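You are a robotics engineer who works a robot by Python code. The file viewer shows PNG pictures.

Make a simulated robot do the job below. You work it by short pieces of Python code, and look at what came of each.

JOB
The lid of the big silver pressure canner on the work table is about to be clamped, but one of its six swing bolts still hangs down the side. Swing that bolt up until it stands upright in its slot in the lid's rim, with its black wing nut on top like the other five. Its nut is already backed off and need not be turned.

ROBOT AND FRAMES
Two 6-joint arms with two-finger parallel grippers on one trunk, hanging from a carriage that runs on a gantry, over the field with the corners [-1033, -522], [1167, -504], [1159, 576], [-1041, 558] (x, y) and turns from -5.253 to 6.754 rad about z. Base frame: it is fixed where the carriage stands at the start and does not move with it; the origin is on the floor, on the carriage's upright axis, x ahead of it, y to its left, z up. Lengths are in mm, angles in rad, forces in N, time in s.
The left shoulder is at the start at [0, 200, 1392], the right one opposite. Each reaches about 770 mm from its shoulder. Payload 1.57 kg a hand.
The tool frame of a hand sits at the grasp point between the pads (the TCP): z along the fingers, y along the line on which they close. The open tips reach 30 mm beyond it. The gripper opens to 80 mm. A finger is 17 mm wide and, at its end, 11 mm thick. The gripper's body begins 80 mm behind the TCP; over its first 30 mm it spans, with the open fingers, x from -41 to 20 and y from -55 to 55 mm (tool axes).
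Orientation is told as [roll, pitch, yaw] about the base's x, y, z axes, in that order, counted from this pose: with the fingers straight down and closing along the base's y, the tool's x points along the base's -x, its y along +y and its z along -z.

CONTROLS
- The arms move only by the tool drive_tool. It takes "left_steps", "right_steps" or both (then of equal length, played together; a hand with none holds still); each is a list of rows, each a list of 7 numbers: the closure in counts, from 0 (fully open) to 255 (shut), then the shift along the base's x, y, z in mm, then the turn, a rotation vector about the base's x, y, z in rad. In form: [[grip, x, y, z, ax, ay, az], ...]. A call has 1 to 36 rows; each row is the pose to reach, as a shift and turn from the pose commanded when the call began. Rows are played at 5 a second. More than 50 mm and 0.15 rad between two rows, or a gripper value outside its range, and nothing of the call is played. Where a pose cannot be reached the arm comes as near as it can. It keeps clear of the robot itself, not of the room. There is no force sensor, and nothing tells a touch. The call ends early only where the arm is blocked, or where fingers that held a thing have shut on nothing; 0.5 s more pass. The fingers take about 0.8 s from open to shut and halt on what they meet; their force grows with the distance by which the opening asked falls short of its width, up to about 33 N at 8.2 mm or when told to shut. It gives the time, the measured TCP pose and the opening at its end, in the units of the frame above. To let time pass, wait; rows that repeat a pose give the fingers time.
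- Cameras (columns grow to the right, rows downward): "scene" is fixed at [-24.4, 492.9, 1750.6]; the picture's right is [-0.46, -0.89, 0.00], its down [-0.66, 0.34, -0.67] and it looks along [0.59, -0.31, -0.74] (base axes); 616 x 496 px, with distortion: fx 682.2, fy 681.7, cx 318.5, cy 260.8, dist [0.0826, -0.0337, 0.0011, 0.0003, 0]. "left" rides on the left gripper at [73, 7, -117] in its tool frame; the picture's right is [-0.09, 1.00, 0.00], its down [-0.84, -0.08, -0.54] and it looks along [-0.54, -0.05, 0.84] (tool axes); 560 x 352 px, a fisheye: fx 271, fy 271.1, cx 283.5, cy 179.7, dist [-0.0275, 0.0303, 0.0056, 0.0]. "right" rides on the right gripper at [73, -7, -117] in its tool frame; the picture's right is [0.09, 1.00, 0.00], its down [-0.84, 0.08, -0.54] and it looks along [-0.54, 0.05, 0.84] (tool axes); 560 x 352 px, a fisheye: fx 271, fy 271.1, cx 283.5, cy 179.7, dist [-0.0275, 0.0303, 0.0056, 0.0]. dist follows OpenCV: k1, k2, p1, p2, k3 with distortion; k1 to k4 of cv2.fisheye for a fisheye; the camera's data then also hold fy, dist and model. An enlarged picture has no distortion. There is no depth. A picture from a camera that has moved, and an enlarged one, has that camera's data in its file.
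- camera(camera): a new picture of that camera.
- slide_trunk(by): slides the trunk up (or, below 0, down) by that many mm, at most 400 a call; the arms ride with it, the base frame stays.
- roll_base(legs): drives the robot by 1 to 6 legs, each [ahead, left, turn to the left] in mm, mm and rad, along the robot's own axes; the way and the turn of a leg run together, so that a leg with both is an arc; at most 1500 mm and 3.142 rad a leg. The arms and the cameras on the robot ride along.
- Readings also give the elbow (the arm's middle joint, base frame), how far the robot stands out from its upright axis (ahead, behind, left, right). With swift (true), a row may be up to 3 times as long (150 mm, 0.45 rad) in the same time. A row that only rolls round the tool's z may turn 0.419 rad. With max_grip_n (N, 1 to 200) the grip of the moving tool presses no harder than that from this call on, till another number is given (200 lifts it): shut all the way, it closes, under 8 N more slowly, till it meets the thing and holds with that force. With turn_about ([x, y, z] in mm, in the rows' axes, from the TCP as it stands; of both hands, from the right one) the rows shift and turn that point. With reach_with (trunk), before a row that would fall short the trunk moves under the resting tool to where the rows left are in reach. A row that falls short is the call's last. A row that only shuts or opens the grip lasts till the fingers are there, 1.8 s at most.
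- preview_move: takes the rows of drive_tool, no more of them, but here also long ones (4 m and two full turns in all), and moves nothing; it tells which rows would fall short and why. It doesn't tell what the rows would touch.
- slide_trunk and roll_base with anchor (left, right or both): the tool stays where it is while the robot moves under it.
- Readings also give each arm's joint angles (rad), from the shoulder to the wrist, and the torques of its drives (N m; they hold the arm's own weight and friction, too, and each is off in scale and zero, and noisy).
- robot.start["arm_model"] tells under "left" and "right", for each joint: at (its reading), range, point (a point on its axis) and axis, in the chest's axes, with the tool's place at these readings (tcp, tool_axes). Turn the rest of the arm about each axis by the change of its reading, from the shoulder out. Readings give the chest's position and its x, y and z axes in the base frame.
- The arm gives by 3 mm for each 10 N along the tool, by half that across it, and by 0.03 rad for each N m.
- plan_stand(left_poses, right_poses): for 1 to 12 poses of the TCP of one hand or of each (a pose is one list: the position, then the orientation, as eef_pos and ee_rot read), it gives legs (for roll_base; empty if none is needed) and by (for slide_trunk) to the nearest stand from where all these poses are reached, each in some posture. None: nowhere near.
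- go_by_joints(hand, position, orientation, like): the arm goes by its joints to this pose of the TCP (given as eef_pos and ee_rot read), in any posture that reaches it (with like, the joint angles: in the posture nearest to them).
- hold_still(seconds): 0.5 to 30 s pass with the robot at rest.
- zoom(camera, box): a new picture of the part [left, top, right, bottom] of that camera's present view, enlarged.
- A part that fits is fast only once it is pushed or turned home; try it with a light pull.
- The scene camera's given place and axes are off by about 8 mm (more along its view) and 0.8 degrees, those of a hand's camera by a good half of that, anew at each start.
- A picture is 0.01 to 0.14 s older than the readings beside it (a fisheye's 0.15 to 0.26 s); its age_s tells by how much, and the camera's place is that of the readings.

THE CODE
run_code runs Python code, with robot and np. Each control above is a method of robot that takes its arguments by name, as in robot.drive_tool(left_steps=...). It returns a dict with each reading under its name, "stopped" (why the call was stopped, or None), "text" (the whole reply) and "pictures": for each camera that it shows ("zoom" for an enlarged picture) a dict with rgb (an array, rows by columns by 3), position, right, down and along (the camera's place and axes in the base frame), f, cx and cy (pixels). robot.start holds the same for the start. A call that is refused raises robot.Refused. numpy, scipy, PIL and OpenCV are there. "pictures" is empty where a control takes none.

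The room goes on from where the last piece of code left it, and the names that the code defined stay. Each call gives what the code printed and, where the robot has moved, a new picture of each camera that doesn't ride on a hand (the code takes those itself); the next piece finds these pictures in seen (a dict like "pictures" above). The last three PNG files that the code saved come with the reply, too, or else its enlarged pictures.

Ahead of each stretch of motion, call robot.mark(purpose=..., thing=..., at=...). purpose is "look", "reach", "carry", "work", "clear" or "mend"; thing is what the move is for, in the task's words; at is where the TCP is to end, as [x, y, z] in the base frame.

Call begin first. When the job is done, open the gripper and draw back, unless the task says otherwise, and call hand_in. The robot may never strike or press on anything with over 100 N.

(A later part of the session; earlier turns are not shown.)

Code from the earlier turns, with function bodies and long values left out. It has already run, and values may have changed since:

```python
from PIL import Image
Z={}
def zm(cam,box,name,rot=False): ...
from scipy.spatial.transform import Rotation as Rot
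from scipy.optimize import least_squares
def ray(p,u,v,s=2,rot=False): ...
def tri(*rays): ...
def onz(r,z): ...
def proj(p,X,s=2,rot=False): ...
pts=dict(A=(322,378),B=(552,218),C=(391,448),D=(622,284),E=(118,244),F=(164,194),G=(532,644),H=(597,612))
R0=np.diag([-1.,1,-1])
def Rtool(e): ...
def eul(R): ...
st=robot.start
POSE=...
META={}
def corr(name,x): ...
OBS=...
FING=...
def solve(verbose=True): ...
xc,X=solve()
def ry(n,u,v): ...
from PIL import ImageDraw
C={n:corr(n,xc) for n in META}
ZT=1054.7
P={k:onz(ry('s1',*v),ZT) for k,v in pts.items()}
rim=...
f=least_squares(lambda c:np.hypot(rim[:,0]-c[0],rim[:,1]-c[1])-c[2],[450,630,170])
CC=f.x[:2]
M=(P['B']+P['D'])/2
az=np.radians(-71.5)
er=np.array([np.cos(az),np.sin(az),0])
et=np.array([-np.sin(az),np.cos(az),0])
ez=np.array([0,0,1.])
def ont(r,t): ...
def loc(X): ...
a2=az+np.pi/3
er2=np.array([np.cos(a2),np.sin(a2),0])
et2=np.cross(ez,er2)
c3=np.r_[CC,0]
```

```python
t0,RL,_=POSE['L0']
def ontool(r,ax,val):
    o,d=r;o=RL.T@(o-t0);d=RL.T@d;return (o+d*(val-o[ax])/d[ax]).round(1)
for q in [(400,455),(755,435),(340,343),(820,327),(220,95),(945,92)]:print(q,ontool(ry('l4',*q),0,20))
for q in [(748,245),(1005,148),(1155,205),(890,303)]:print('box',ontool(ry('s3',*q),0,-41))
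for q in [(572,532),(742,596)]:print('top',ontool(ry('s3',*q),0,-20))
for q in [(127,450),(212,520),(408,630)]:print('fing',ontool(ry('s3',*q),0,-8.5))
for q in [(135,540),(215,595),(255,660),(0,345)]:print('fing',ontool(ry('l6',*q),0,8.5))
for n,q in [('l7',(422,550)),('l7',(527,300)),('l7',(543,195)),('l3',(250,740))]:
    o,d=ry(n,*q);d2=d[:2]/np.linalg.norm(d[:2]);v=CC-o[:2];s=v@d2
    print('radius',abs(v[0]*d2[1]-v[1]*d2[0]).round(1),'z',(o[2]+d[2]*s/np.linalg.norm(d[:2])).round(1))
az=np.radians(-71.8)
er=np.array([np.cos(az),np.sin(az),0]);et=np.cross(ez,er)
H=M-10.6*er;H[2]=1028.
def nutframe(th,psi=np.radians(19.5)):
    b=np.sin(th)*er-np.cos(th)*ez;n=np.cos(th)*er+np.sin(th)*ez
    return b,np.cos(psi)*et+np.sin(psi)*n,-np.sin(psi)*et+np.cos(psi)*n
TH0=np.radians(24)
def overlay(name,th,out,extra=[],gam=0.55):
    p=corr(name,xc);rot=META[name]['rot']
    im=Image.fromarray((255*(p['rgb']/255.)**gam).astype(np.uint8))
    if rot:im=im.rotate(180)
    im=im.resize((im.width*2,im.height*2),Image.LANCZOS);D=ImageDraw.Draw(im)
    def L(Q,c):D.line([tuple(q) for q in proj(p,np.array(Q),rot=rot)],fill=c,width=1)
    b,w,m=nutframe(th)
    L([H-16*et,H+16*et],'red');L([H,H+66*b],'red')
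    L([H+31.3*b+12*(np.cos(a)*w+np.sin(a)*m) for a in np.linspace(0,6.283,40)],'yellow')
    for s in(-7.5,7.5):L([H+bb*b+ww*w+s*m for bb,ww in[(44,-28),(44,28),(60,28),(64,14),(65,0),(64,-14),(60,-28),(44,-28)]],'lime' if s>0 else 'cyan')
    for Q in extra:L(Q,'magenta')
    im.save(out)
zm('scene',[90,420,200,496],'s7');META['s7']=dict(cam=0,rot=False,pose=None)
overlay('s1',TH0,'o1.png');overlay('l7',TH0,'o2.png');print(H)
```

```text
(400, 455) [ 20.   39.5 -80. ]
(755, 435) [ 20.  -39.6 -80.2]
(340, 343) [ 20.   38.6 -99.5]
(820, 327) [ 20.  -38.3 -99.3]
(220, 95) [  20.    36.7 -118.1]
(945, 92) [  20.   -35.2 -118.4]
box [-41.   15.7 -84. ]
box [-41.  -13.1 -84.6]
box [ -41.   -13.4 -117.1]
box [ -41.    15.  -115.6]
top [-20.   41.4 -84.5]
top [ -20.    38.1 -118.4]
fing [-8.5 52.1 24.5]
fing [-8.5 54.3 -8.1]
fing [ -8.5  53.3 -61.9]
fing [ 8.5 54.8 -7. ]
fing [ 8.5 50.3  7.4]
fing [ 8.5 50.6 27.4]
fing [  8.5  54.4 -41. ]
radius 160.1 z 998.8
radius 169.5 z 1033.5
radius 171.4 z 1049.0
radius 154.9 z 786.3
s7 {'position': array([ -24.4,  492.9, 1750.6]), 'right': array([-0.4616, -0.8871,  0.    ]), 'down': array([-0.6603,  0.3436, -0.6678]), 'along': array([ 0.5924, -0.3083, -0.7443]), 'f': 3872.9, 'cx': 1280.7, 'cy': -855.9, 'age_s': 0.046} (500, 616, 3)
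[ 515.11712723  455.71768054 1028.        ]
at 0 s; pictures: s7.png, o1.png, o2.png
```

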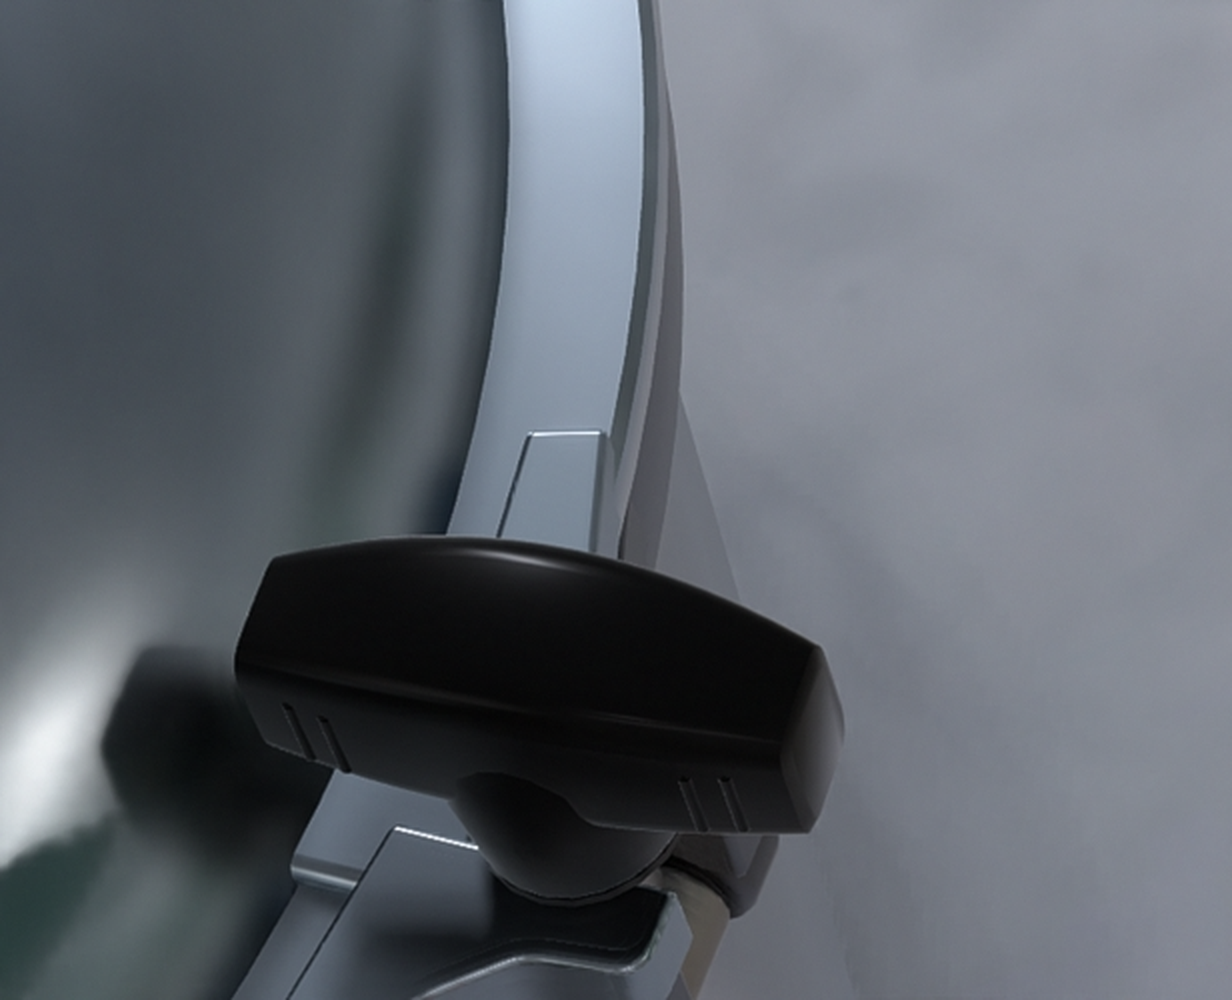

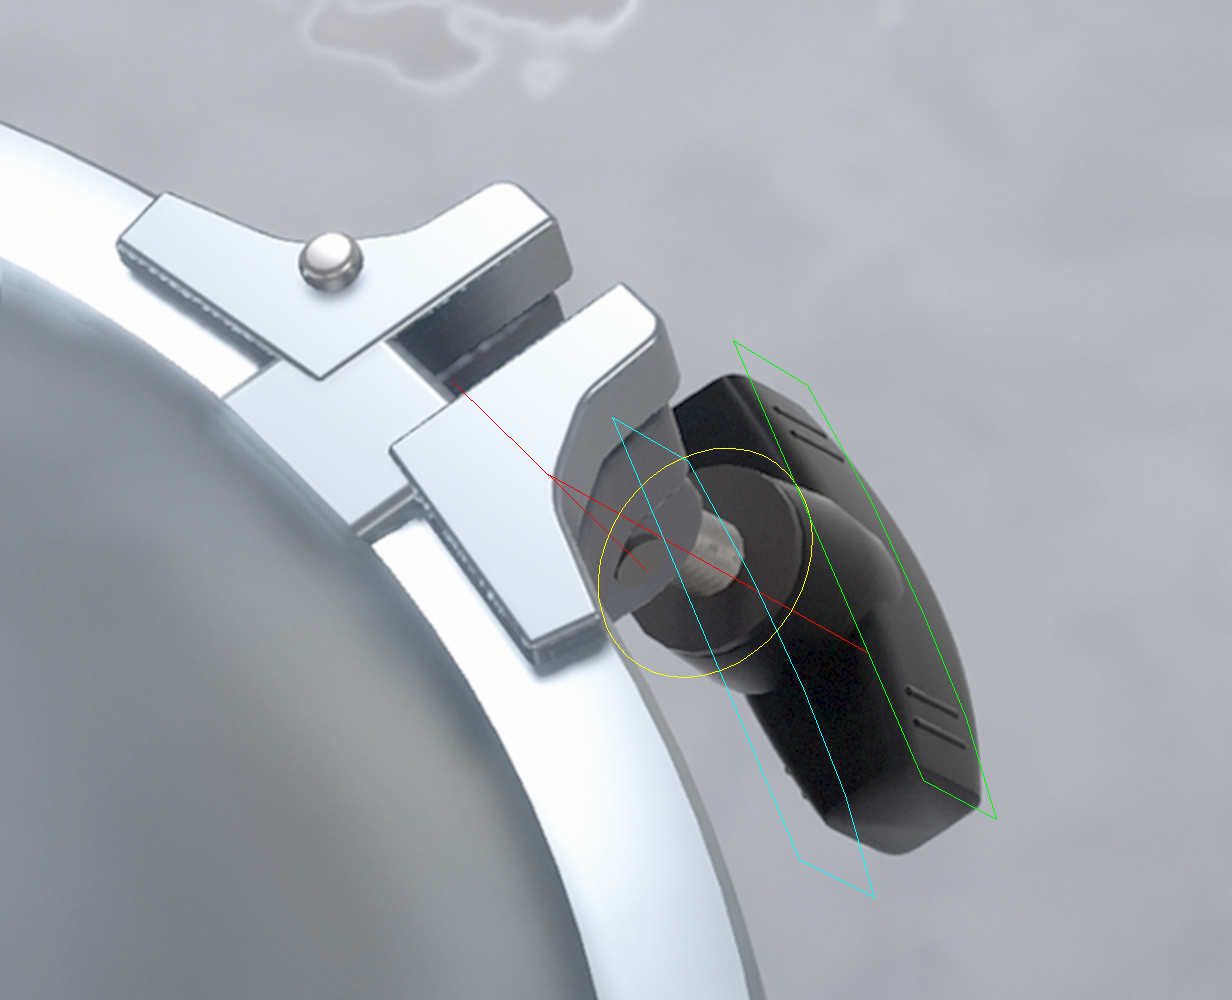

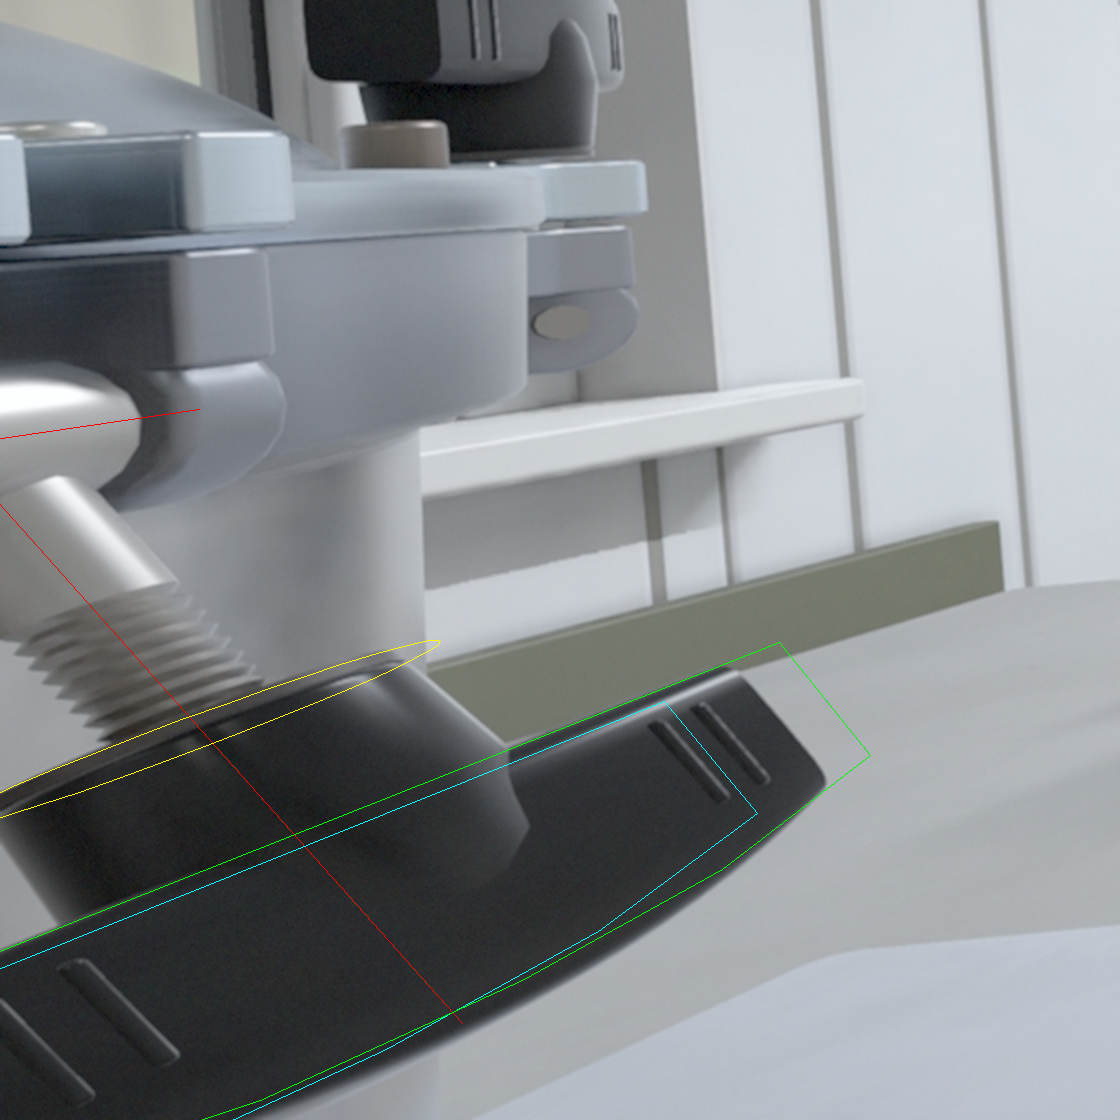

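```python
TH0=np.radians(24.7)
AM=st['arm_model']['left'];J=[0,1,3,4,5,6]
at=np.array(AM['at']);rng=np.array(AM['range'])[J]
def fk(q,chest):
    R=np.eye(3);t=np.array(chest,float);pts=[]
    for j,qq in zip(J,q):
        p=np.array(AM['point'][j]);a=np.array(AM['axis'][j]);a/=np.linalg.norm(a)
        pts.append(R@p+t)
        Rj=Rot.from_rotvec(a*(qq-at[j])).as_matrix()
        t=t+R@(p-Rj@p);R=R@Rj
    return R@np.array(AM['tcp'])+t,R@np.array(AM['tool_axes']).T,np.array(pts)
def ik(p,R,chest,q0):
    def r(q):
        a,b,_=fk(q,chest);return np.r_[a-p,200*Rot.from_matrix(b@R.T).as_rotvec()]
    f=least_squares(r,q0);return f.x,np.linalg.norm(f.fun)
def grasp(th,a,back=0,tip=(-6,50.5)):
    b,w,m=nutframe(th);z=np.cos(a)*w-np.sin(a)*b;x=np.sin(a)*w+np.cos(a)*b
    return H+tip[0]*w+tip[1]*b-(30+back)*z,np.c_[x,np.cross(z,x),z]
def box(x,y,z,n=5):return np.array(np.meshgrid(np.linspace(*x,n),np.linspace(*y,n),np.linspace(*z,n*2))).reshape(3,-1).T
def cyl(r,z):return np.array([[r*np.cos(a),r*np.sin(a),zz] for a in np.linspace(0,6.28,20) for zz in np.linspace(*z,10)])
def hand(g):
    h=g/2
    return dict(f=np.r_[box((-9,9),(h,h+11),(0,30)),box((-9,9),(-h-11,-h),(0,30)),box((-11,11),(h,h+15),(-80,0)),box((-11,11),(-h-15,-h),(-80,0))],
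      body=np.r_[box((-20,20),(-42,42),(-120,-80)),box((-41,-20),(-16,16),(-120,-82))],wrist=np.r_[cyl(40,(-190,-120)),cyl(48,(-260,-190))],cam=box((40,95),(-15,30),(-145,-100)))
def sd(Q):
    R=np.hypot(*(Q[:,:2]-CC).T);z=Q[:,2]
    def c(R,r,z0,z1):
        a=R-r;b=np.maximum(z0-z,z-z1);return np.where((a>0)|(b>0),np.hypot(np.maximum(a,0),np.maximum(b,0)),np.maximum(a,b))
    d=[c(R,160,770,1050),c(R,172,1015,1056),c(R,140,1050,1085),c(R,90,1050,1200),np.hypot(np.maximum(z-773,0),np.maximum(270-Q[:,1],0))]
    for k in(-1,0,1):
        p=CC+181*np.array([np.cos(az+k*np.pi/3),np.sin(az+k*np.pi/3)]);Rk=np.hypot(*(Q[:,:2]-p).T)
        d.append(c(Rk,17,1018,1055))
        if k:d.append(c(Rk,27,1055,1093))
    return np.min(d,0)
def clr(p,R,g):return {k:int(sd(v@R.T+p).min()) for k,v in hand(g).items()}
for a in(20,25,30,35,40):
    A=np.radians(a)
    print(a,'open',clr(*grasp(TH0,A),32),'back30',clr(*grasp(TH0,A,30),32),'end',clr(*grasp(np.pi,A),32),'min',min(min(clr(*grasp(th,A),14).values()) for th in np.linspace(TH0,np.pi,20)))
for a in(25,35):
  for dz in(-60,-120,-180):
    ch=[0.7,-0.3,1392+dz];q=np.array([0.5,0.3,0.8,0,1.0,0]);print('a',a,'dz',dz)
    for i,th in enumerate(np.linspace(TH0,np.pi,25)):
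        q,e=ik(*grasp(th,np.radians(a)),ch,q)
        if i%4==0:print('  ',int(np.degrees(th)),q.round(2),round(e,1),fk(q,ch)[2][[2,4]].round(0).tolist())
```

```text
20 open {'f': 6, 'body': 9, 'wrist': 31, 'cam': 42} back30 {'f': 8, 'body': 22, 'wrist': 24, 'cam': 29} end {'f': 14, 'body': 62, 'wrist': 82, 'cam': 117} min 9
25 open {'f': 7, 'body': 11, 'wrist': 19, 'cam': 34} back30 {'f': 10, 'body': 24, 'wrist': 4, 'cam': 19} end {'f': 14, 'body': 68, 'wrist': 86, 'cam': 122} min 11
30 open {'f': 8, 'body': 14, 'wrist': 2, 'cam': 27} back30 {'f': 12, 'body': 27, 'wrist': 0, 'cam': 10} end {'f': 14, 'body': 72, 'wrist': 90, 'cam': 117} min 2
35 open {'f': 9, 'body': 16, 'wrist': 0, 'cam': 22} back30 {'f': 14, 'body': 29, 'wrist': 0, 'cam': 3} end {'f': 15, 'body': 76, 'wrist': 96, 'cam': 110} min 0
40 open {'f': 11, 'body': 19, 'wrist': 0, 'cam': 17} back30 {'f': 15, 'body': 31, 'wrist': 0, 'cam': 0} end {'f': 15, 'body': 80, 'wrist': 102, 'cam': 104} min 0
a 25 dz -60
   24 [ 0.57  0.54  0.25 -0.32  1.22  0.74] 37.6 [[155.0, 297.0, 1089.0], [276.0, 374.0, 899.0]]
   50 [0.35 0.53 0.25 0.11 1.22 0.91] 25.1 [[173.0, 262.0, 1088.0], [306.0, 311.0, 898.0]]
   76 [0.17 0.59 0.25 0.51 1.23 1.08] 1.6 [[193.0, 232.0, 1098.0], [344.0, 257.0, 916.0]]
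   102 [0.07 0.33 1.07 1.13 0.84 0.77] 0.0 [[130.0, 208.0, 1056.0], [356.0, 223.0, 985.0]]
   128 [0.06 0.29 1.47 1.78 0.83 0.45] 0.0 [[120.0, 207.0, 1052.0], [357.0, 221.0, 1064.0]]
   154 [0.15 0.32 1.74 2.35 0.97 0.27] 0.0 [[126.0, 219.0, 1055.0], [347.0, 253.0, 1136.0]]
   180 [0.33 0.38 1.88 2.82 1.17 0.28] 0.0 [[136.0, 245.0, 1063.0], [328.0, 311.0, 1186.0]]
a 25 dz -120
   24 [ 0.57  0.59  0.25 -0.33  1.28  0.76] 6.2 [[167.0, 306.0, 1040.0], [296.0, 388.0, 859.0]]
   50 [ 0.35  0.76 -0.13  0.11  1.47  0.93] 0.0 [[220.0, 279.0, 1076.0], [325.0, 318.0, 866.0]]
   76 [ 0.17  1.01 -0.55  0.48  1.57  1.26] 0.0 [[271.0, 245.0, 1139.0], [345.0, 257.0, 914.0]]
   102 [ 0.07  1.27 -0.89  0.74  1.5   1.65] 0.0 [[299.0, 219.0, 1215.0], [356.0, 223.0, 984.0]]
   128 [ 0.06  1.54 -1.17  0.84  1.3   2.04] 0.0 [[304.0, 218.0, 1295.0], [357.0, 221.0, 1064.0]]
   154 [ 0.15  1.77 -1.38  0.77  1.02  2.42] 0.0 [[287.0, 244.0, 1366.0], [347.0, 253.0, 1136.0]]
   180 [ 0.33  1.94 -1.48  0.47  0.71  2.92] 0.0 [[257.0, 287.0, 1412.0], [327.0, 311.0, 1186.0]]
a 25 dz -180
   24 [ 0.57  0.35  0.98 -0.42  0.85  0.96] 0.0 [[115.0, 273.0, 939.0], [301.0, 391.0, 851.0]]
   50 [0.35 0.28 1.16 0.17 0.67 0.8 ] 0.0 [[110.0, 239.0, 930.0], [325.0, 318.0, 866.0]]
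   76 [0.17 0.27 1.38 0.95 0.61 0.4 ] 0.0 [[111.0, 218.0, 929.0], [345.0, 257.0, 914.0]]
   102 [0.07 0.31 1.62 1.65 0.74 0.04] 0.0 [[125.0, 208.0, 934.0], [356.0, 223.0, 985.0]]
   128 [ 0.06  0.41  1.82  2.12  1.   -0.09] 0.0 [[151.0, 209.0, 947.0], [357.0, 221.0, 1064.0]]
   154 [ 0.15  0.53  1.97  2.48  1.31 -0.05] 0.0 [[181.0, 227.0, 968.0], [347.0, 253.0, 1136.0]]
   180 [0.33 0.65 2.03 2.84 1.56 0.15] 0.0 [[199.0, 267.0, 991.0], [327.0, 311.0, 1186.0]]
a 35 dz -60
   24 [ 0.49  0.52  0.25 -0.15  1.27  0.67] 60.7 [[159.0, 285.0, 1086.0], [282.0, 351.0, 894.0]]
   50 [0.26 0.54 0.25 0.33 1.27 0.81] 43.5 [[180.0, 246.0, 1090.0], [319.0, 283.0, 901.0]]
   76 [0.08 0.63 0.25 0.76 1.28 0.95] 14.9 [[204.0, 215.0, 1106.0], [363.0, 227.0, 930.0]]
   102 [-0.01  0.45  0.95  1.3   1.05  0.66] 0.0 [[162.0, 198.0, 1073.0], [387.0, 195.0, 1000.0]]
   128 [0.01 0.4  1.43 1.89 1.05 0.34] 0.0 [[149.0, 201.0, 1066.0], [385.0, 203.0, 1093.0]]
   154 [0.14 0.44 1.72 2.41 1.23 0.19] 0.0 [[157.0, 221.0, 1071.0], [370.0, 250.0, 1174.0]]
   180 [0.35 0.5  1.85 2.89 1.42 0.22] 0.0 [[166.0, 259.0, 1083.0], [345.0, 324.0, 1225.0]]
a 35 dz -120
   24 [ 0.5   0.58  0.25 -0.15  1.33  0.68] 29.1 [[171.0, 291.0, 1037.0], [304.0, 363.0, 854.0]]
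   50 [0.25 0.6  0.25 0.33 1.33 0.79] 12.5 [[194.0, 250.0, 1042.0], [345.0, 289.0, 862.0]]
   76 [0.07 0.46 0.81 0.86 1.07 0.65] 0.0 [[163.0, 211.0, 1015.0], [377.0, 227.0, 912.0]]
   102 [-0.01  0.4   1.28  1.47  0.99  0.33] 0.0 [[150.0, 198.0, 1006.0], [387.0, 195.0, 1000.0]]
   128 [0.01 0.45 1.61 2.   1.14 0.1 ] 0.0 [[161.0, 201.0, 1013.0], [385.0, 203.0, 1093.0]]
   154 [0.14 0.54 1.83 2.45 1.38 0.04] 0.0 [[183.0, 224.0, 1029.0], [370.0, 250.0, 1174.0]]
   180 [0.35 0.64 1.91 2.89 1.61 0.17] 0.0 [[195.0, 270.0, 1048.0], [345.0, 324.0, 1225.0]]
a 35 dz -180
   24 [ 0.5   0.59  0.39 -0.15  1.29  0.7 ] 0.0 [[173.0, 292.0, 978.0], [328.0, 376.0, 819.0]]
   50 [0.25 0.41 0.87 0.39 0.98 0.63] 0.0 [[147.0, 237.0, 948.0], [356.0, 291.0, 848.0]]
   76 [0.07 0.37 1.21 1.04 0.88 0.34] 0.0 [[142.0, 210.0, 942.0], [377.0, 227.0, 912.0]]
   102 [-0.01  0.42  1.5   1.63  0.99  0.04] 0.0 [[155.0, 198.0, 949.0], [387.0, 195.0, 1000.0]]
   128 [ 0.01  0.53  1.74  2.08  1.23 -0.1 ] 0.0 [[183.0, 201.0, 968.0], [385.0, 203.0, 1093.0]]
   154 [ 0.14  0.67  1.88  2.46  1.53 -0.08] 0.0 [[214.0, 228.0, 996.0], [370.0, 250.0, 1174.0]]
   180 [0.35 0.8  1.92 2.88 1.78 0.13] 0.0 [[226.0, 281.0, 1024.0], [345.0, 324.0, 1225.0]]
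at 0 s; pictures: none, as the robot has not moved
```

```python
A=np.radians(21)
for dz in(-140,-155,-170):
    ch=[0.7,-0.3,1392+dz];q=np.array([0.5,0.3,0.9,-.4,1.0,0.8]);print('dz',dz)
    q,e=ik(*grasp(TH0,A,32),ch,q);print(' pre',q.round(2),round(e,1))
    for i,th in enumerate(np.linspace(TH0,np.radians(183),25)):
        q,e=ik(*grasp(th,A),ch,q)
        if i%6==0:print('  ',int(np.degrees(th)),q.round(2),round(e,1))
from scipy.spatial.transform import Slerp
def approach(p0,Ra,n=16):
    p1,R1=grasp(TH0,A,32)
    c=p1-35*R1[:,2]+np.array([0,-25,25])
    sl=Slerp([0,1],Rot.from_matrix([Ra,R1]));out=[]
    for i in range(1,n+1):
        u=i/n;s=3*u*u-2*u**3
        out.append((153*min(1,s*1.3),(1-s)**2*p0+2*s*(1-s)*c+s*s*p1,sl(s).as_matrix()))
    return out
def rows(path,p0,Ra):return [[float(round(g))]+list(map(float,p-p0))+list(map(float,Rot.from_matrix(R@Ra.T).as_rotvec())) for g,p,R in path]
DZ=-155;ch=[0.7,-0.3,1392+DZ];q=at[J]
b,w,m=nutframe(TH0);NUT=box((44,66),(-25,25),(-7,7))@np.array([b,w,m])+H
for g,p,R in approach(t0+[0,0,DZ],RL):
    q,e=ik(p,R,ch,q);gap=80*(1-g/255)
    F=hand(gap)['f']@R.T+p
    print(p.round(0),q.round(2),clr(p,R,gap),int(np.linalg.norm(F[:,None]-NUT[None],axis=2).min()))
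```

```text
dz -140
 pre [ 0.63  0.31  0.86 -0.5   0.99  0.98] 0.0
   24 [ 0.6   0.4   0.78 -0.47  0.96  0.95] 0.0
   64 [0.29 0.27 1.11 0.34 0.68 0.86] 0.0
   103 [0.1  0.26 1.52 1.48 0.65 0.3 ] 0.0
   143 [0.12 0.36 1.86 2.29 0.98 0.05] 0.0
   183 [0.34 0.5  2.02 2.86 1.36 0.23] 0.0
dz -155
 pre [ 0.63  0.27  0.99 -0.54  0.9   1.04] 0.0
   24 [ 0.6   0.36  0.92 -0.51  0.87  1.01] 0.0
   64 [0.29 0.26 1.2  0.38 0.61 0.81] 0.0
   103 [0.1  0.26 1.57 1.56 0.65 0.2 ] 0.0
   143 [0.12 0.38 1.89 2.31 1.01 0.  ] 0.0
   183 [0.34 0.54 2.03 2.87 1.41 0.21] 0.0
dz -170
 pre [ 0.63  0.24  1.1  -0.57  0.83  1.09] 0.0
   24 [ 0.6   0.33  1.04 -0.55  0.8   1.07] 0.0
   64 [0.29 0.24 1.29 0.42 0.54 0.76] 0.0
   103 [0.1  0.27 1.63 1.64 0.65 0.1 ] 0.0
   143 [ 0.12  0.41  1.92  2.34  1.05 -0.04] 0.0
   183 [0.34 0.58 2.05 2.87 1.46 0.2 ] 0.0
[517. 204. 887.] [ 0.01  0.21  1.75  0.01 -0.95 -0.01] {'f': 91, 'body': 141, 'wrist': 155, 'cam': 94} 171
[511. 216. 892.] [ 0.05  0.18  1.79  0.06 -0.93 -0.04] {'f': 95, 'body': 141, 'wrist': 152, 'cam': 90} 160
[504. 234. 899.] [ 0.12  0.14  1.83  0.14 -0.88 -0.1 ] {'f': 102, 'body': 143, 'wrist': 148, 'cam': 86} 144
[494. 257. 907.] [ 0.2   0.1   1.86  0.26 -0.82 -0.19] {'f': 111, 'body': 145, 'wrist': 145, 'cam': 84} 125
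[484. 282. 916.] [ 0.3   0.06  1.87  0.42 -0.75 -0.32] {'f': 121, 'body': 146, 'wrist': 144, 'cam': 83} 103
[475. 307. 925.] [ 0.4   0.03  1.86  0.64 -0.68 -0.49] {'f': 114, 'body': 123, 'wrist': 135, 'cam': 80} 82
[467. 332. 934.] [ 0.49  0.02  1.82  0.89 -0.63 -0.69] {'f': 92, 'body': 102, 'wrist': 120, 'cam': 76} 62
[460. 355. 941.] [ 0.57  0.03  1.75  1.18 -0.59 -0.93] {'f': 72, 'body': 83, 'wrist': 104, 'cam': 72} 41
[456. 374. 946.] [ 0.62  0.04  1.66  1.48 -0.58 -1.17] {'f': 55, 'body': 68, 'wrist': 92, 'cam': 65} 27
[454. 391. 950.] [ 0.66  0.07  1.55  1.76 -0.6  -1.41] {'f': 42, 'body': 55, 'wrist': 80, 'cam': 56} 20
[453. 403. 953.] [ 0.67  0.11  1.43  2.02 -0.64 -1.63] {'f': 32, 'body': 45, 'wrist': 70, 'cam': 48} 18
[455. 413. 954.] [ 0.67  0.15  1.31  2.23 -0.7  -1.8 ] {'f': 22, 'body': 37, 'wrist': 54, 'cam': 41} 16
[457. 419. 954.] [ 0.66  0.19  1.2   2.4  -0.77 -1.94] {'f': 16, 'body': 31, 'wrist': 39, 'cam': 34} 14
[459. 424. 954.] [ 0.65  0.23  1.09  2.51 -0.84 -2.03] {'f': 12, 'body': 27, 'wrist': 28, 'cam': 30} 13
[461. 426. 953.] [ 0.64  0.26  1.02  2.58 -0.89 -2.09] {'f': 9, 'body': 24, 'wrist': 21, 'cam': 27} 12
[461. 426. 953.] [ 0.63  0.27  0.99  2.61 -0.9  -2.11] {'f': 9, 'body': 23, 'wrist': 19, 'cam': 26} 12
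at 0 s; pictures: none, as the robot has not moved
```

```python
A=np.radians(20);DZ=-135;ch=np.array([0.7,-0.3,1392+DZ])
qs,e=ik(t0+[0,0,DZ],RL,ch,at[J])
qp,e=ik(*grasp(TH0,A,34),ch,np.array([0.5,0.3,0.9,-.4,1.0,0.8]));print(qs.round(3),qp.round(3))
def japp(n):
    out=[]
    for i in range(1,n+1):
        u=i/n;s=3*u*u-2*u**3
        q=qs+(qp-qs)*s;q[1]-=0.26*4*s*(1-s);q[2]+=0.0
        p,R,_=fk(q,ch);out.append((153*min(1,s*1.3),p,R))
    return out
for g,p,R in japp(16):
    gap=80*(1-g/255);F=hand(gap)['f']@R.T+p
    print(p.round(0),clr(p,R,gap),int(np.linalg.norm(F[:,None]-NUT[None],axis=2).min()))
path=japp(16)+[(153,*grasp(TH0,A))]+[(153,*grasp(th,A)) for th in np.r_[np.linspace(TH0,np.radians(178),14)[1:],np.radians([180,182,184,186,188])]]
r=robot.preview_move(left_steps=rows(path,t0+[0,0,DZ],RL));print(len(path),r['text'])
```

```text
[-1.000e-03  2.210e-01  1.741e+00 -4.000e-03 -9.640e-01  3.000e-03] [ 0.646  0.302  0.86  -0.528  0.986  0.996]
[517. 204. 900.] {'f': 104, 'body': 155, 'wrist': 169, 'cam': 108} 168
[512. 217. 885.] {'f': 88, 'body': 138, 'wrist': 151, 'cam': 90} 162
[503. 237. 865.] {'f': 67, 'body': 115, 'wrist': 126, 'cam': 65} 158
[491. 260. 843.] {'f': 44, 'body': 90, 'wrist': 98, 'cam': 37} 159
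[477. 285. 822.] {'f': 24, 'body': 65, 'wrist': 71, 'cam': 10} 166
[464. 308. 808.] {'f': 9, 'body': 44, 'wrist': 48, 'cam': 0} 175
[453. 329. 801.] {'f': 2, 'body': 29, 'wrist': 31, 'cam': 0} 180
[446. 347. 802.] {'f': 5, 'body': 21, 'wrist': 21, 'cam': 0} 176
[444. 363. 812.] {'f': 17, 'body': 20, 'wrist': 17, 'cam': 0} 160
[445. 377. 830.] {'f': 35, 'body': 26, 'wrist': 15, 'cam': 0} 134
[449. 390. 854.] {'f': 42, 'body': 36, 'wrist': 10, 'cam': 0} 103
[453. 402. 881.] {'f': 31, 'body': 49, 'wrist': 9, 'cam': 0} 71
[456. 412. 908.] {'f': 23, 'body': 47, 'wrist': 11, 'cam': 0} 42
[458. 420. 931.] {'f': 16, 'body': 35, 'wrist': 16, 'cam': 12} 21
[459. 425. 947.] {'f': 11, 'body': 27, 'wrist': 20, 'cam': 23} 15
[459. 427. 953.] {'f': 9, 'body': 24, 'wrist': 22, 'cam': 27} 14
35 left hand would fall short: row 29, 35 (row 29: joint 4 at its end (1 is at the shoulder); short by 13.0 mm and 5.236 rad; no clear posture reaches the last pose from here; it does with the tool turned by [0.052, 0.087, 0.244] rad about the base axes; with reach_with the robot looks for a place from which the rows are in reach)
at 0 s; pictures: scene
```

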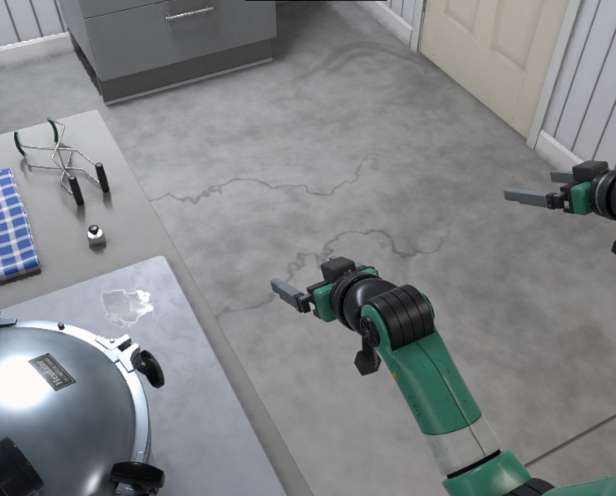

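```python
def japp(n,p0,Ra,ch):
    qs,e=ik(p0,Ra,ch,at[J]);p1,R1=grasp(TH0,A,34)
    qp,e=ik(p1,R1,ch,np.array([0.5,0.3,0.9,-.4,1.0,0.8]))
    c=p1-35*R1[:,2]+np.array([0,-35,20]);out=[];q3=qs[:3];Q=[]
    for i in range(1,n+1):
        u=i/n;s=3*u*u-2*u**3
        p=(1-s)**2*p0+2*s*(1-s)*c+s*s*p1;qw=qs[3:]+(qp-qs)[3:]*s
        q3=least_squares(lambda q:fk(np.r_[q,qw],ch)[0]-p,q3).x
        out.append((153*min(1,s*1.3),p,Rot.from_matrix(fk(np.r_[q3,qw],ch)[1]).as_matrix()));Q.append(np.r_[q3,qw])
    return out,Q
def rows(path,p0,Ra):
    out=[];prev=np.zeros(3)
    for g,p,R in path:
        v=Rot.from_matrix(R@Ra.T).as_rotvec();n=np.linalg.norm(v)
        if n>1e-6:
            v2=v*(1-2*np.pi/n)
            if np.linalg.norm(v2-prev)<np.linalg.norm(v-prev):v=v2
        prev=v;out.append([int(round(g))]+list(map(float,p-p0))+list(map(float,v)))
    return out
ap,Q=japp(16,t0+[0,0,DZ],RL,ch)
for (g,p,R),q in zip(ap,Q):
    gap=80*(1-g/255);F=hand(gap)['f']@R.T+p
    print(p.round(0),q.round(2),clr(p,R,gap),int(np.linalg.norm(F[:,None]-NUT[None],axis=2).min()))
rw=np.array(rows(ap,t0+[0,0,DZ],RL));print(np.linalg.norm(np.diff(rw[:,1:4],axis=0),axis=1).max(),np.linalg.norm(np.diff(rw[:,4:],axis=0),axis=1).max())
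path=ap+[(153,*grasp(TH0,A))]+[(153,*grasp(th,A)) for th in np.r_[np.linspace(TH0,np.radians(178),14)[1:],np.radians([180,182,184,186,188])]]
r=robot.preview_move(left_steps=rows(path,t0+[0,0,DZ],RL));print(len(path),r['text'])
```

```text
[517. 203. 907.] [ 0.    0.21  1.75 -0.01 -0.94  0.01] {'f': 111, 'body': 160, 'wrist': 173, 'cam': 112} 168
[511. 215. 910.] [ 0.02  0.17  1.78 -0.03 -0.88  0.05] {'f': 113, 'body': 158, 'wrist': 168, 'cam': 106} 159
[503. 233. 915.] [ 0.05  0.11  1.81 -0.05 -0.78  0.09] {'f': 119, 'body': 155, 'wrist': 161, 'cam': 99} 144
[493. 254. 920.] [ 0.09  0.06  1.83 -0.09 -0.66  0.16] {'f': 125, 'body': 152, 'wrist': 153, 'cam': 90} 125
[483. 278. 927.] [ 0.13  0.01  1.82 -0.13 -0.51  0.23] {'f': 133, 'body': 149, 'wrist': 145, 'cam': 83} 104
[474. 303. 933.] [ 0.19 -0.03  1.79 -0.17 -0.35  0.32] {'f': 119, 'body': 145, 'wrist': 138, 'cam': 77} 80
[465. 327. 939.] [ 0.25 -0.05  1.74 -0.22 -0.17  0.41] {'f': 95, 'body': 132, 'wrist': 126, 'cam': 71} 59
[459. 350. 943.] [ 0.32 -0.04  1.66 -0.27  0.01  0.5 ] {'f': 74, 'body': 115, 'wrist': 107, 'cam': 62} 42
[454. 370. 947.] [ 0.39 -0.02  1.56 -0.31  0.19  0.59] {'f': 57, 'body': 99, 'wrist': 87, 'cam': 53} 33
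[452. 387. 950.] [ 0.45  0.02  1.44 -0.36  0.37  0.68] {'f': 43, 'body': 83, 'wrist': 68, 'cam': 46} 28
[451. 400. 952.] [ 0.51  0.08  1.32 -0.41  0.53  0.77] {'f': 32, 'body': 67, 'wrist': 53, 'cam': 39} 25
[452. 410. 953.] [ 0.56  0.14  1.19 -0.45  0.68  0.84] {'f': 23, 'body': 53, 'wrist': 41, 'cam': 34} 21
[454. 418. 953.] [ 0.6   0.2   1.07 -0.48  0.81  0.9 ] {'f': 17, 'body': 41, 'wrist': 32, 'cam': 31} 17
[457. 423. 953.] [ 0.63  0.25  0.96 -0.51  0.9   0.95] {'f': 13, 'body': 32, 'wrist': 26, 'cam': 29} 15
[458. 426. 953.] [ 0.64  0.29  0.89 -0.52  0.96  0.99] {'f': 10, 'body': 26, 'wrist': 23, 'cam': 27} 14
[459. 427. 953.] [ 0.65  0.3   0.86 -0.53  0.99  1.  ] {'f': 9, 'body': 24, 'wrist': 22, 'cam': 27} 14
27.346409056402948 0.12370561946193993
35 left hand would fall short: row 35 (row 35: joint 4 at its end (1 is at the shoulder); short by 5.0 mm and 0.052 rad; no clear posture reaches the last pose from here; it does with the tool turned by [0.052, 0.087, 0.244] rad about the base axes; with reach_with the robot looks for a place from which the rows are in reach)
at 0 s; pictures: scene
```

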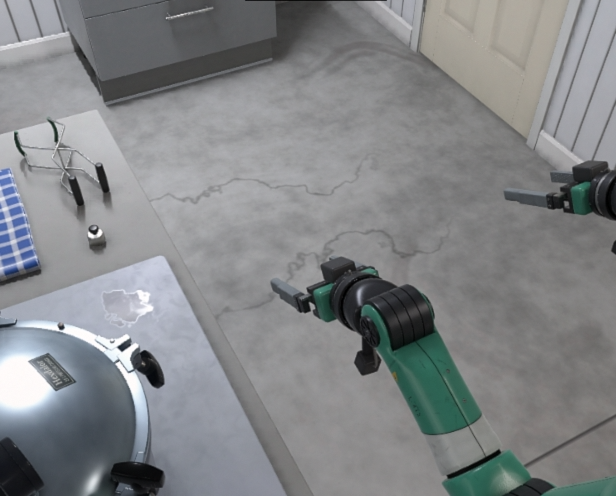

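```python
ch0=np.array([0.7,-0.3,1392.])
camB=np.array([[-0.09,1,0],[-0.84,-0.08,-0.54],[-0.54,-0.05,0.84]])
T=np.array([[210,380,773],[250,440,773],[220,380,850],[260,400,900],list(H)])
for p in([470,310,1065],[450,320,1060],[435,330,1060]):
  for j6 in(1.0,1.3,1.6):
    qw=np.array([0,-0.94,j6]);q3=least_squares(lambda q:fk(np.r_[q,qw],ch0)[0]-p,at[J][:3]).x
    pp,R,_=fk(np.r_[q3,qw],ch0);c=pp+R@[73,7,-117];v=(T-c)@R@camB.T
    print(p,j6,q3.round(2),c.round(0),np.degrees(np.arctan2(np.abs(v[:,:2]).max(1),v[:,2])).round(0),clr(pp,R,50),clr(pp+[0,0,DZ],R,50))
```

```text
[470, 310, 1065] 1.0 [0.23 0.08 1.96] [ 362.  225. 1078.] [89. 79. 89. 80. 16.] {'f': 105, 'body': 138, 'wrist': 145, 'cam': 200} {'f': 112, 'body': 133, 'wrist': 148, 'cam': 143}
[470, 310, 1065] 1.3 [0.23 0.08 1.96] [ 373.  217. 1095.] [80. 71. 80. 71. 12.] {'f': 114, 'body': 136, 'wrist': 145, 'cam': 211} {'f': 110, 'body': 133, 'wrist': 148, 'cam': 166}
[470, 310, 1065] 1.6 [0.23 0.08 1.96] [ 383.  214. 1114.] [71. 61. 70. 61. 13.] {'f': 112, 'body': 138, 'wrist': 145, 'cam': 218} {'f': 111, 'body': 132, 'wrist': 148, 'cam': 178}
[450, 320, 1060] 1.0 [0.26 0.02 2.01] [ 345.  232. 1074.] [87. 76. 86. 76. 11.] {'f': 104, 'body': 126, 'wrist': 137, 'cam': 191} {'f': 106, 'body': 132, 'wrist': 148, 'cam': 137}
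[450, 320, 1060] 1.3 [0.26 0.02 2.01] [ 356.  224. 1091.] [78. 68. 77. 68.  8.] {'f': 111, 'body': 125, 'wrist': 137, 'cam': 204} {'f': 105, 'body': 131, 'wrist': 148, 'cam': 160}
[450, 320, 1060] 1.6 [0.26 0.02 2.01] [ 367.  222. 1110.] [69. 58. 67. 58.  8.] {'f': 103, 'body': 128, 'wrist': 137, 'cam': 211} {'f': 105, 'body': 131, 'wrist': 148, 'cam': 173}
[435, 330, 1060] 1.0 [ 0.29 -0.02  2.05] [ 332.  239. 1074.] [85. 74. 84. 74.  8.] {'f': 96, 'body': 116, 'wrist': 131, 'cam': 184} {'f': 106, 'body': 130, 'wrist': 141, 'cam': 135}
[435, 330, 1060] 1.3 [ 0.29 -0.02  2.05] [ 344.  231. 1090.] [76. 66. 75. 65.  4.] {'f': 105, 'body': 116, 'wrist': 131, 'cam': 196} {'f': 105, 'body': 128, 'wrist': 142, 'cam': 158}
[435, 330, 1060] 1.6 [ 0.29 -0.02  2.05] [ 354.  229. 1110.] [67. 57. 66. 56.  4.] {'f': 98, 'body': 118, 'wrist': 131, 'cam': 201} {'f': 106, 'body': 128, 'wrist': 142, 'cam': 172}
at 0 s; pictures: none, as the robot has not moved
```

```python
for p in([440,330,1045],[430,350,1045]):
 for j4 in(0,-0.3,-0.53):
  for j6 in(1.3,1.6,1.8):
    qw=np.array([j4,-0.93,j6]);q3=least_squares(lambda q:fk(np.r_[q,qw],ch0)[0]-p,at[J][:3]).x
    pp,R,_=fk(np.r_[q3,qw],ch0);c=pp+R@[73,7,-117];v=(T-c)@R@camB.T
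    print(p,j4,j6,q3.round(2),c.round(0),np.degrees(np.arctan2(np.abs(v[:,:2]).max(1),v[:,2])).round(0),min(clr(pp,R,50).values()),min(clr(pp+[0,0,DZ],R,50).values()))
```

```text
[440, 330, 1045] 0 1.3 [0.29 0.   1.99] [ 349.  232. 1079.] [76. 65. 75. 65.  7.] 102 89
[440, 330, 1045] 0 1.6 [0.29 0.   1.99] [ 361.  230. 1098.] [67. 56. 65. 56.  7.] 93 90
[440, 330, 1045] 0 1.8 [0.29 0.   1.99] [ 367.  233. 1111.] [60. 49. 58. 48. 11.] 88 89
[440, 330, 1045] -0.3 1.3 [0.17 0.   1.97] [ 352.  225. 1059.] [81. 70. 79. 69.  3.] 95 92
[440, 330, 1045] -0.3 1.6 [0.17 0.   1.97] [ 365.  219. 1076.] [72. 62. 70. 60.  3.] 97 90
[440, 330, 1045] -0.3 1.8 [0.17 0.   1.97] [ 372.  218. 1088.] [66. 56. 64. 54.  6.] 92 90
[440, 330, 1045] -0.53 1.3 [0.09 0.01 1.93] [ 352.  223. 1043.] [85. 74. 83. 72.  6.] 89 95
[440, 330, 1045] -0.53 1.6 [0.09 0.01 1.93] [ 366.  214. 1057.] [77. 66. 75. 64.  1.] 97 91
[440, 330, 1045] -0.53 1.8 [0.09 0.01 1.93] [ 375.  211. 1069.] [71. 61. 69. 58.  2.] 96 90
[430, 350, 1045] 0 1.3 [ 0.34 -0.01  2.  ] [ 344.  247. 1079.] [75. 65. 74. 64.  3.] 85 89
[430, 350, 1045] 0 1.6 [ 0.34 -0.01  2.  ] [ 356.  246. 1098.] [67. 56. 65. 55.  8.] 78 90
[430, 350, 1045] 0 1.8 [ 0.34 -0.01  2.  ] [ 362.  249. 1110.] [60. 49. 58. 48. 11.] 75 88
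[430, 350, 1045] -0.3 1.3 [ 0.22 -0.01  1.98] [ 347.  241. 1059.] [80. 69. 79. 68.  2.] 77 88
[430, 350, 1045] -0.3 1.6 [ 0.22 -0.01  1.98] [ 360.  235. 1076.] [72. 61. 70. 60.  5.] 81 90
[430, 350, 1045] -0.3 1.8 [ 0.22 -0.01  1.98] [ 368.  235. 1088.] [66. 56. 64. 54.  7.] 78 90
[430, 350, 1045] -0.53 1.3 [ 0.14 -0.    1.94] [ 348.  239. 1043.] [85. 73. 83. 71.  4.] 70 82
[430, 350, 1045] -0.53 1.6 [ 0.14 -0.    1.94] [ 362.  231. 1057.] [77. 66. 75. 64.  5.] 78 90
[430, 350, 1045] -0.53 1.8 [ 0.14 -0.    1.94] [ 370.  228. 1069.] [72. 61. 69. 58.  5.] 81 90
at 0 s; pictures: none, as the robot has not moved
```

```python
def prof(n,k=3):
    v=np.minimum(np.minimum(np.arange(1,n+1),np.arange(n,0,-1)),k).astype(float);return np.cumsum(v)/v.sum()
def wpath(q0,qw1,pf,ch,n,g0,g1,k=3):
    out=[];Q=[];q3=q0[:3]
    for s in prof(n,k):
        qw=q0[3:]+(np.array(qw1)-q0[3:])*s;p=pf(s)
        q3=least_squares(lambda q:fk(np.r_[q,qw],ch)[0]-p,q3).x
        out.append((g0+(g1-g0)*s,p,Rot.from_matrix(fk(np.r_[q3,qw],ch)[1]).as_matrix()));Q.append(np.r_[q3,qw])
    return out,Q
def show(r):
    for k in['stopped','clock','left_eef_pos','left_ee_rot','left_finger_gap','left_joint angles','left_joint torques','chest position']:print(k,r[k])
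pw=np.array([440,335,1055.])
path,Q=wpath(at[J],[0,-0.92,1.65],lambda s:t0+(pw-t0)*s,ch0,14,0,100)
rw=rows(path,t0,RL);print(np.linalg.norm(np.diff(np.array(rw)[:,4:],axis=0),axis=1).max())
robot.mark(purpose='reach',thing='wing nut of the hanging swing bolt',at=[float(v) for v in grasp(TH0,A)[0]])
r=robot.drive_tool(left_steps=rw);show(r);last=r
def snap(cam,box,name,pose,rot=False):
    zm(cam,box,name,rot);META[name]=dict(cam={'scene':0,'left':1}[cam],rot=rot,pose=pose)
POSE['L1']=(np.array(r['left_eef_pos']),Rtool(r['left_ee_rot']),r['left_finger_gap'])
snap('left',[0,0,560,352],'m1','L1')
snap('left',[200,90,360,230],'m2','L1')
```

```text
0.15242835494291185
Traceback (most recent call last):
  File "code18", line 17, in <module>
    r=robot.drive_tool(left_steps=rw);show(r);last=r
Refused: row 4 steps farther than a row can; nothing moved
at 0 s; pictures: scene
```

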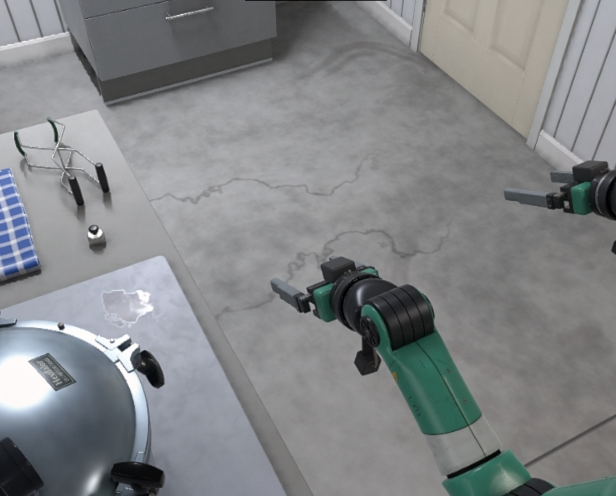

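```python
path,Q=wpath(at[J],[0,-0.92,1.65],lambda s:t0+(pw-t0)*s,ch0,15,0,100)
rw=rows(path,t0,RL)
robot.mark(purpose='reach',thing='wing nut of the hanging swing bolt',at=[float(v) for v in grasp(TH0,A)[0]])
r=robot.drive_tool(left_steps=rw);show(r);last=r;print(path[-1][1],eul(path[-1][2]))
def snap(cam,box,name,pose,rot=False):
    zm(cam,box,name,rot);META[name]=dict(cam={'scene':0,'left':1}[cam],rot=rot,pose=pose)
POSE['L1']=(np.array(r['left_eef_pos']),Rtool(r['left_ee_rot']),r['left_finger_gap'])
snap('left',[0,0,560,352],'m1','L1')
snap('left',[200,90,360,230],'m2','L1')
```

```text
stopped None
clock 3.5
left_eef_pos [440.9, 335.9, 1052.7]
left_ee_rot [-1.09, 0.073, 1.909]
left_finger_gap 49.9
left_joint angles [0.3, 0.003, 0.0, 2.002, 0.002, -0.911, 1.651]
left_joint torques [0.17, 6.25, -0.14, 4.78, -0.02, 1.05, 0.04]
chest position [0.7, -0.3, 1392.0]
[ 440.  335. 1055.] [-1.08913934  0.07029418  1.9072575 ]
m1 {'position': array([ 362.8,  233.2, 1106.3]), 'right': array([-0.4429, -0.1254, -0.8878]), 'down': array([-0.7033,  0.6627,  0.2573]), 'along': array([ 0.556 ,  0.7383, -0.3817]), 'f': 130.6, 'cx': 279.8, 'cy': 279.8, 'age_s': 0.205} (560, 560, 3)
m2 {'position': array([ 362.8,  233.2, 1106.3]), 'right': array([-0.4429, -0.1254, -0.8878]), 'down': array([-0.7033,  0.6627,  0.2573]), 'along': array([ 0.556 ,  0.7383, -0.3817]), 'f': 880.8, 'cx': 292.8, 'cy': 351.5, 'age_s': 0.205} (560, 560, 3)
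at 4 s; pictures: scene, m1.png, m2.png
```

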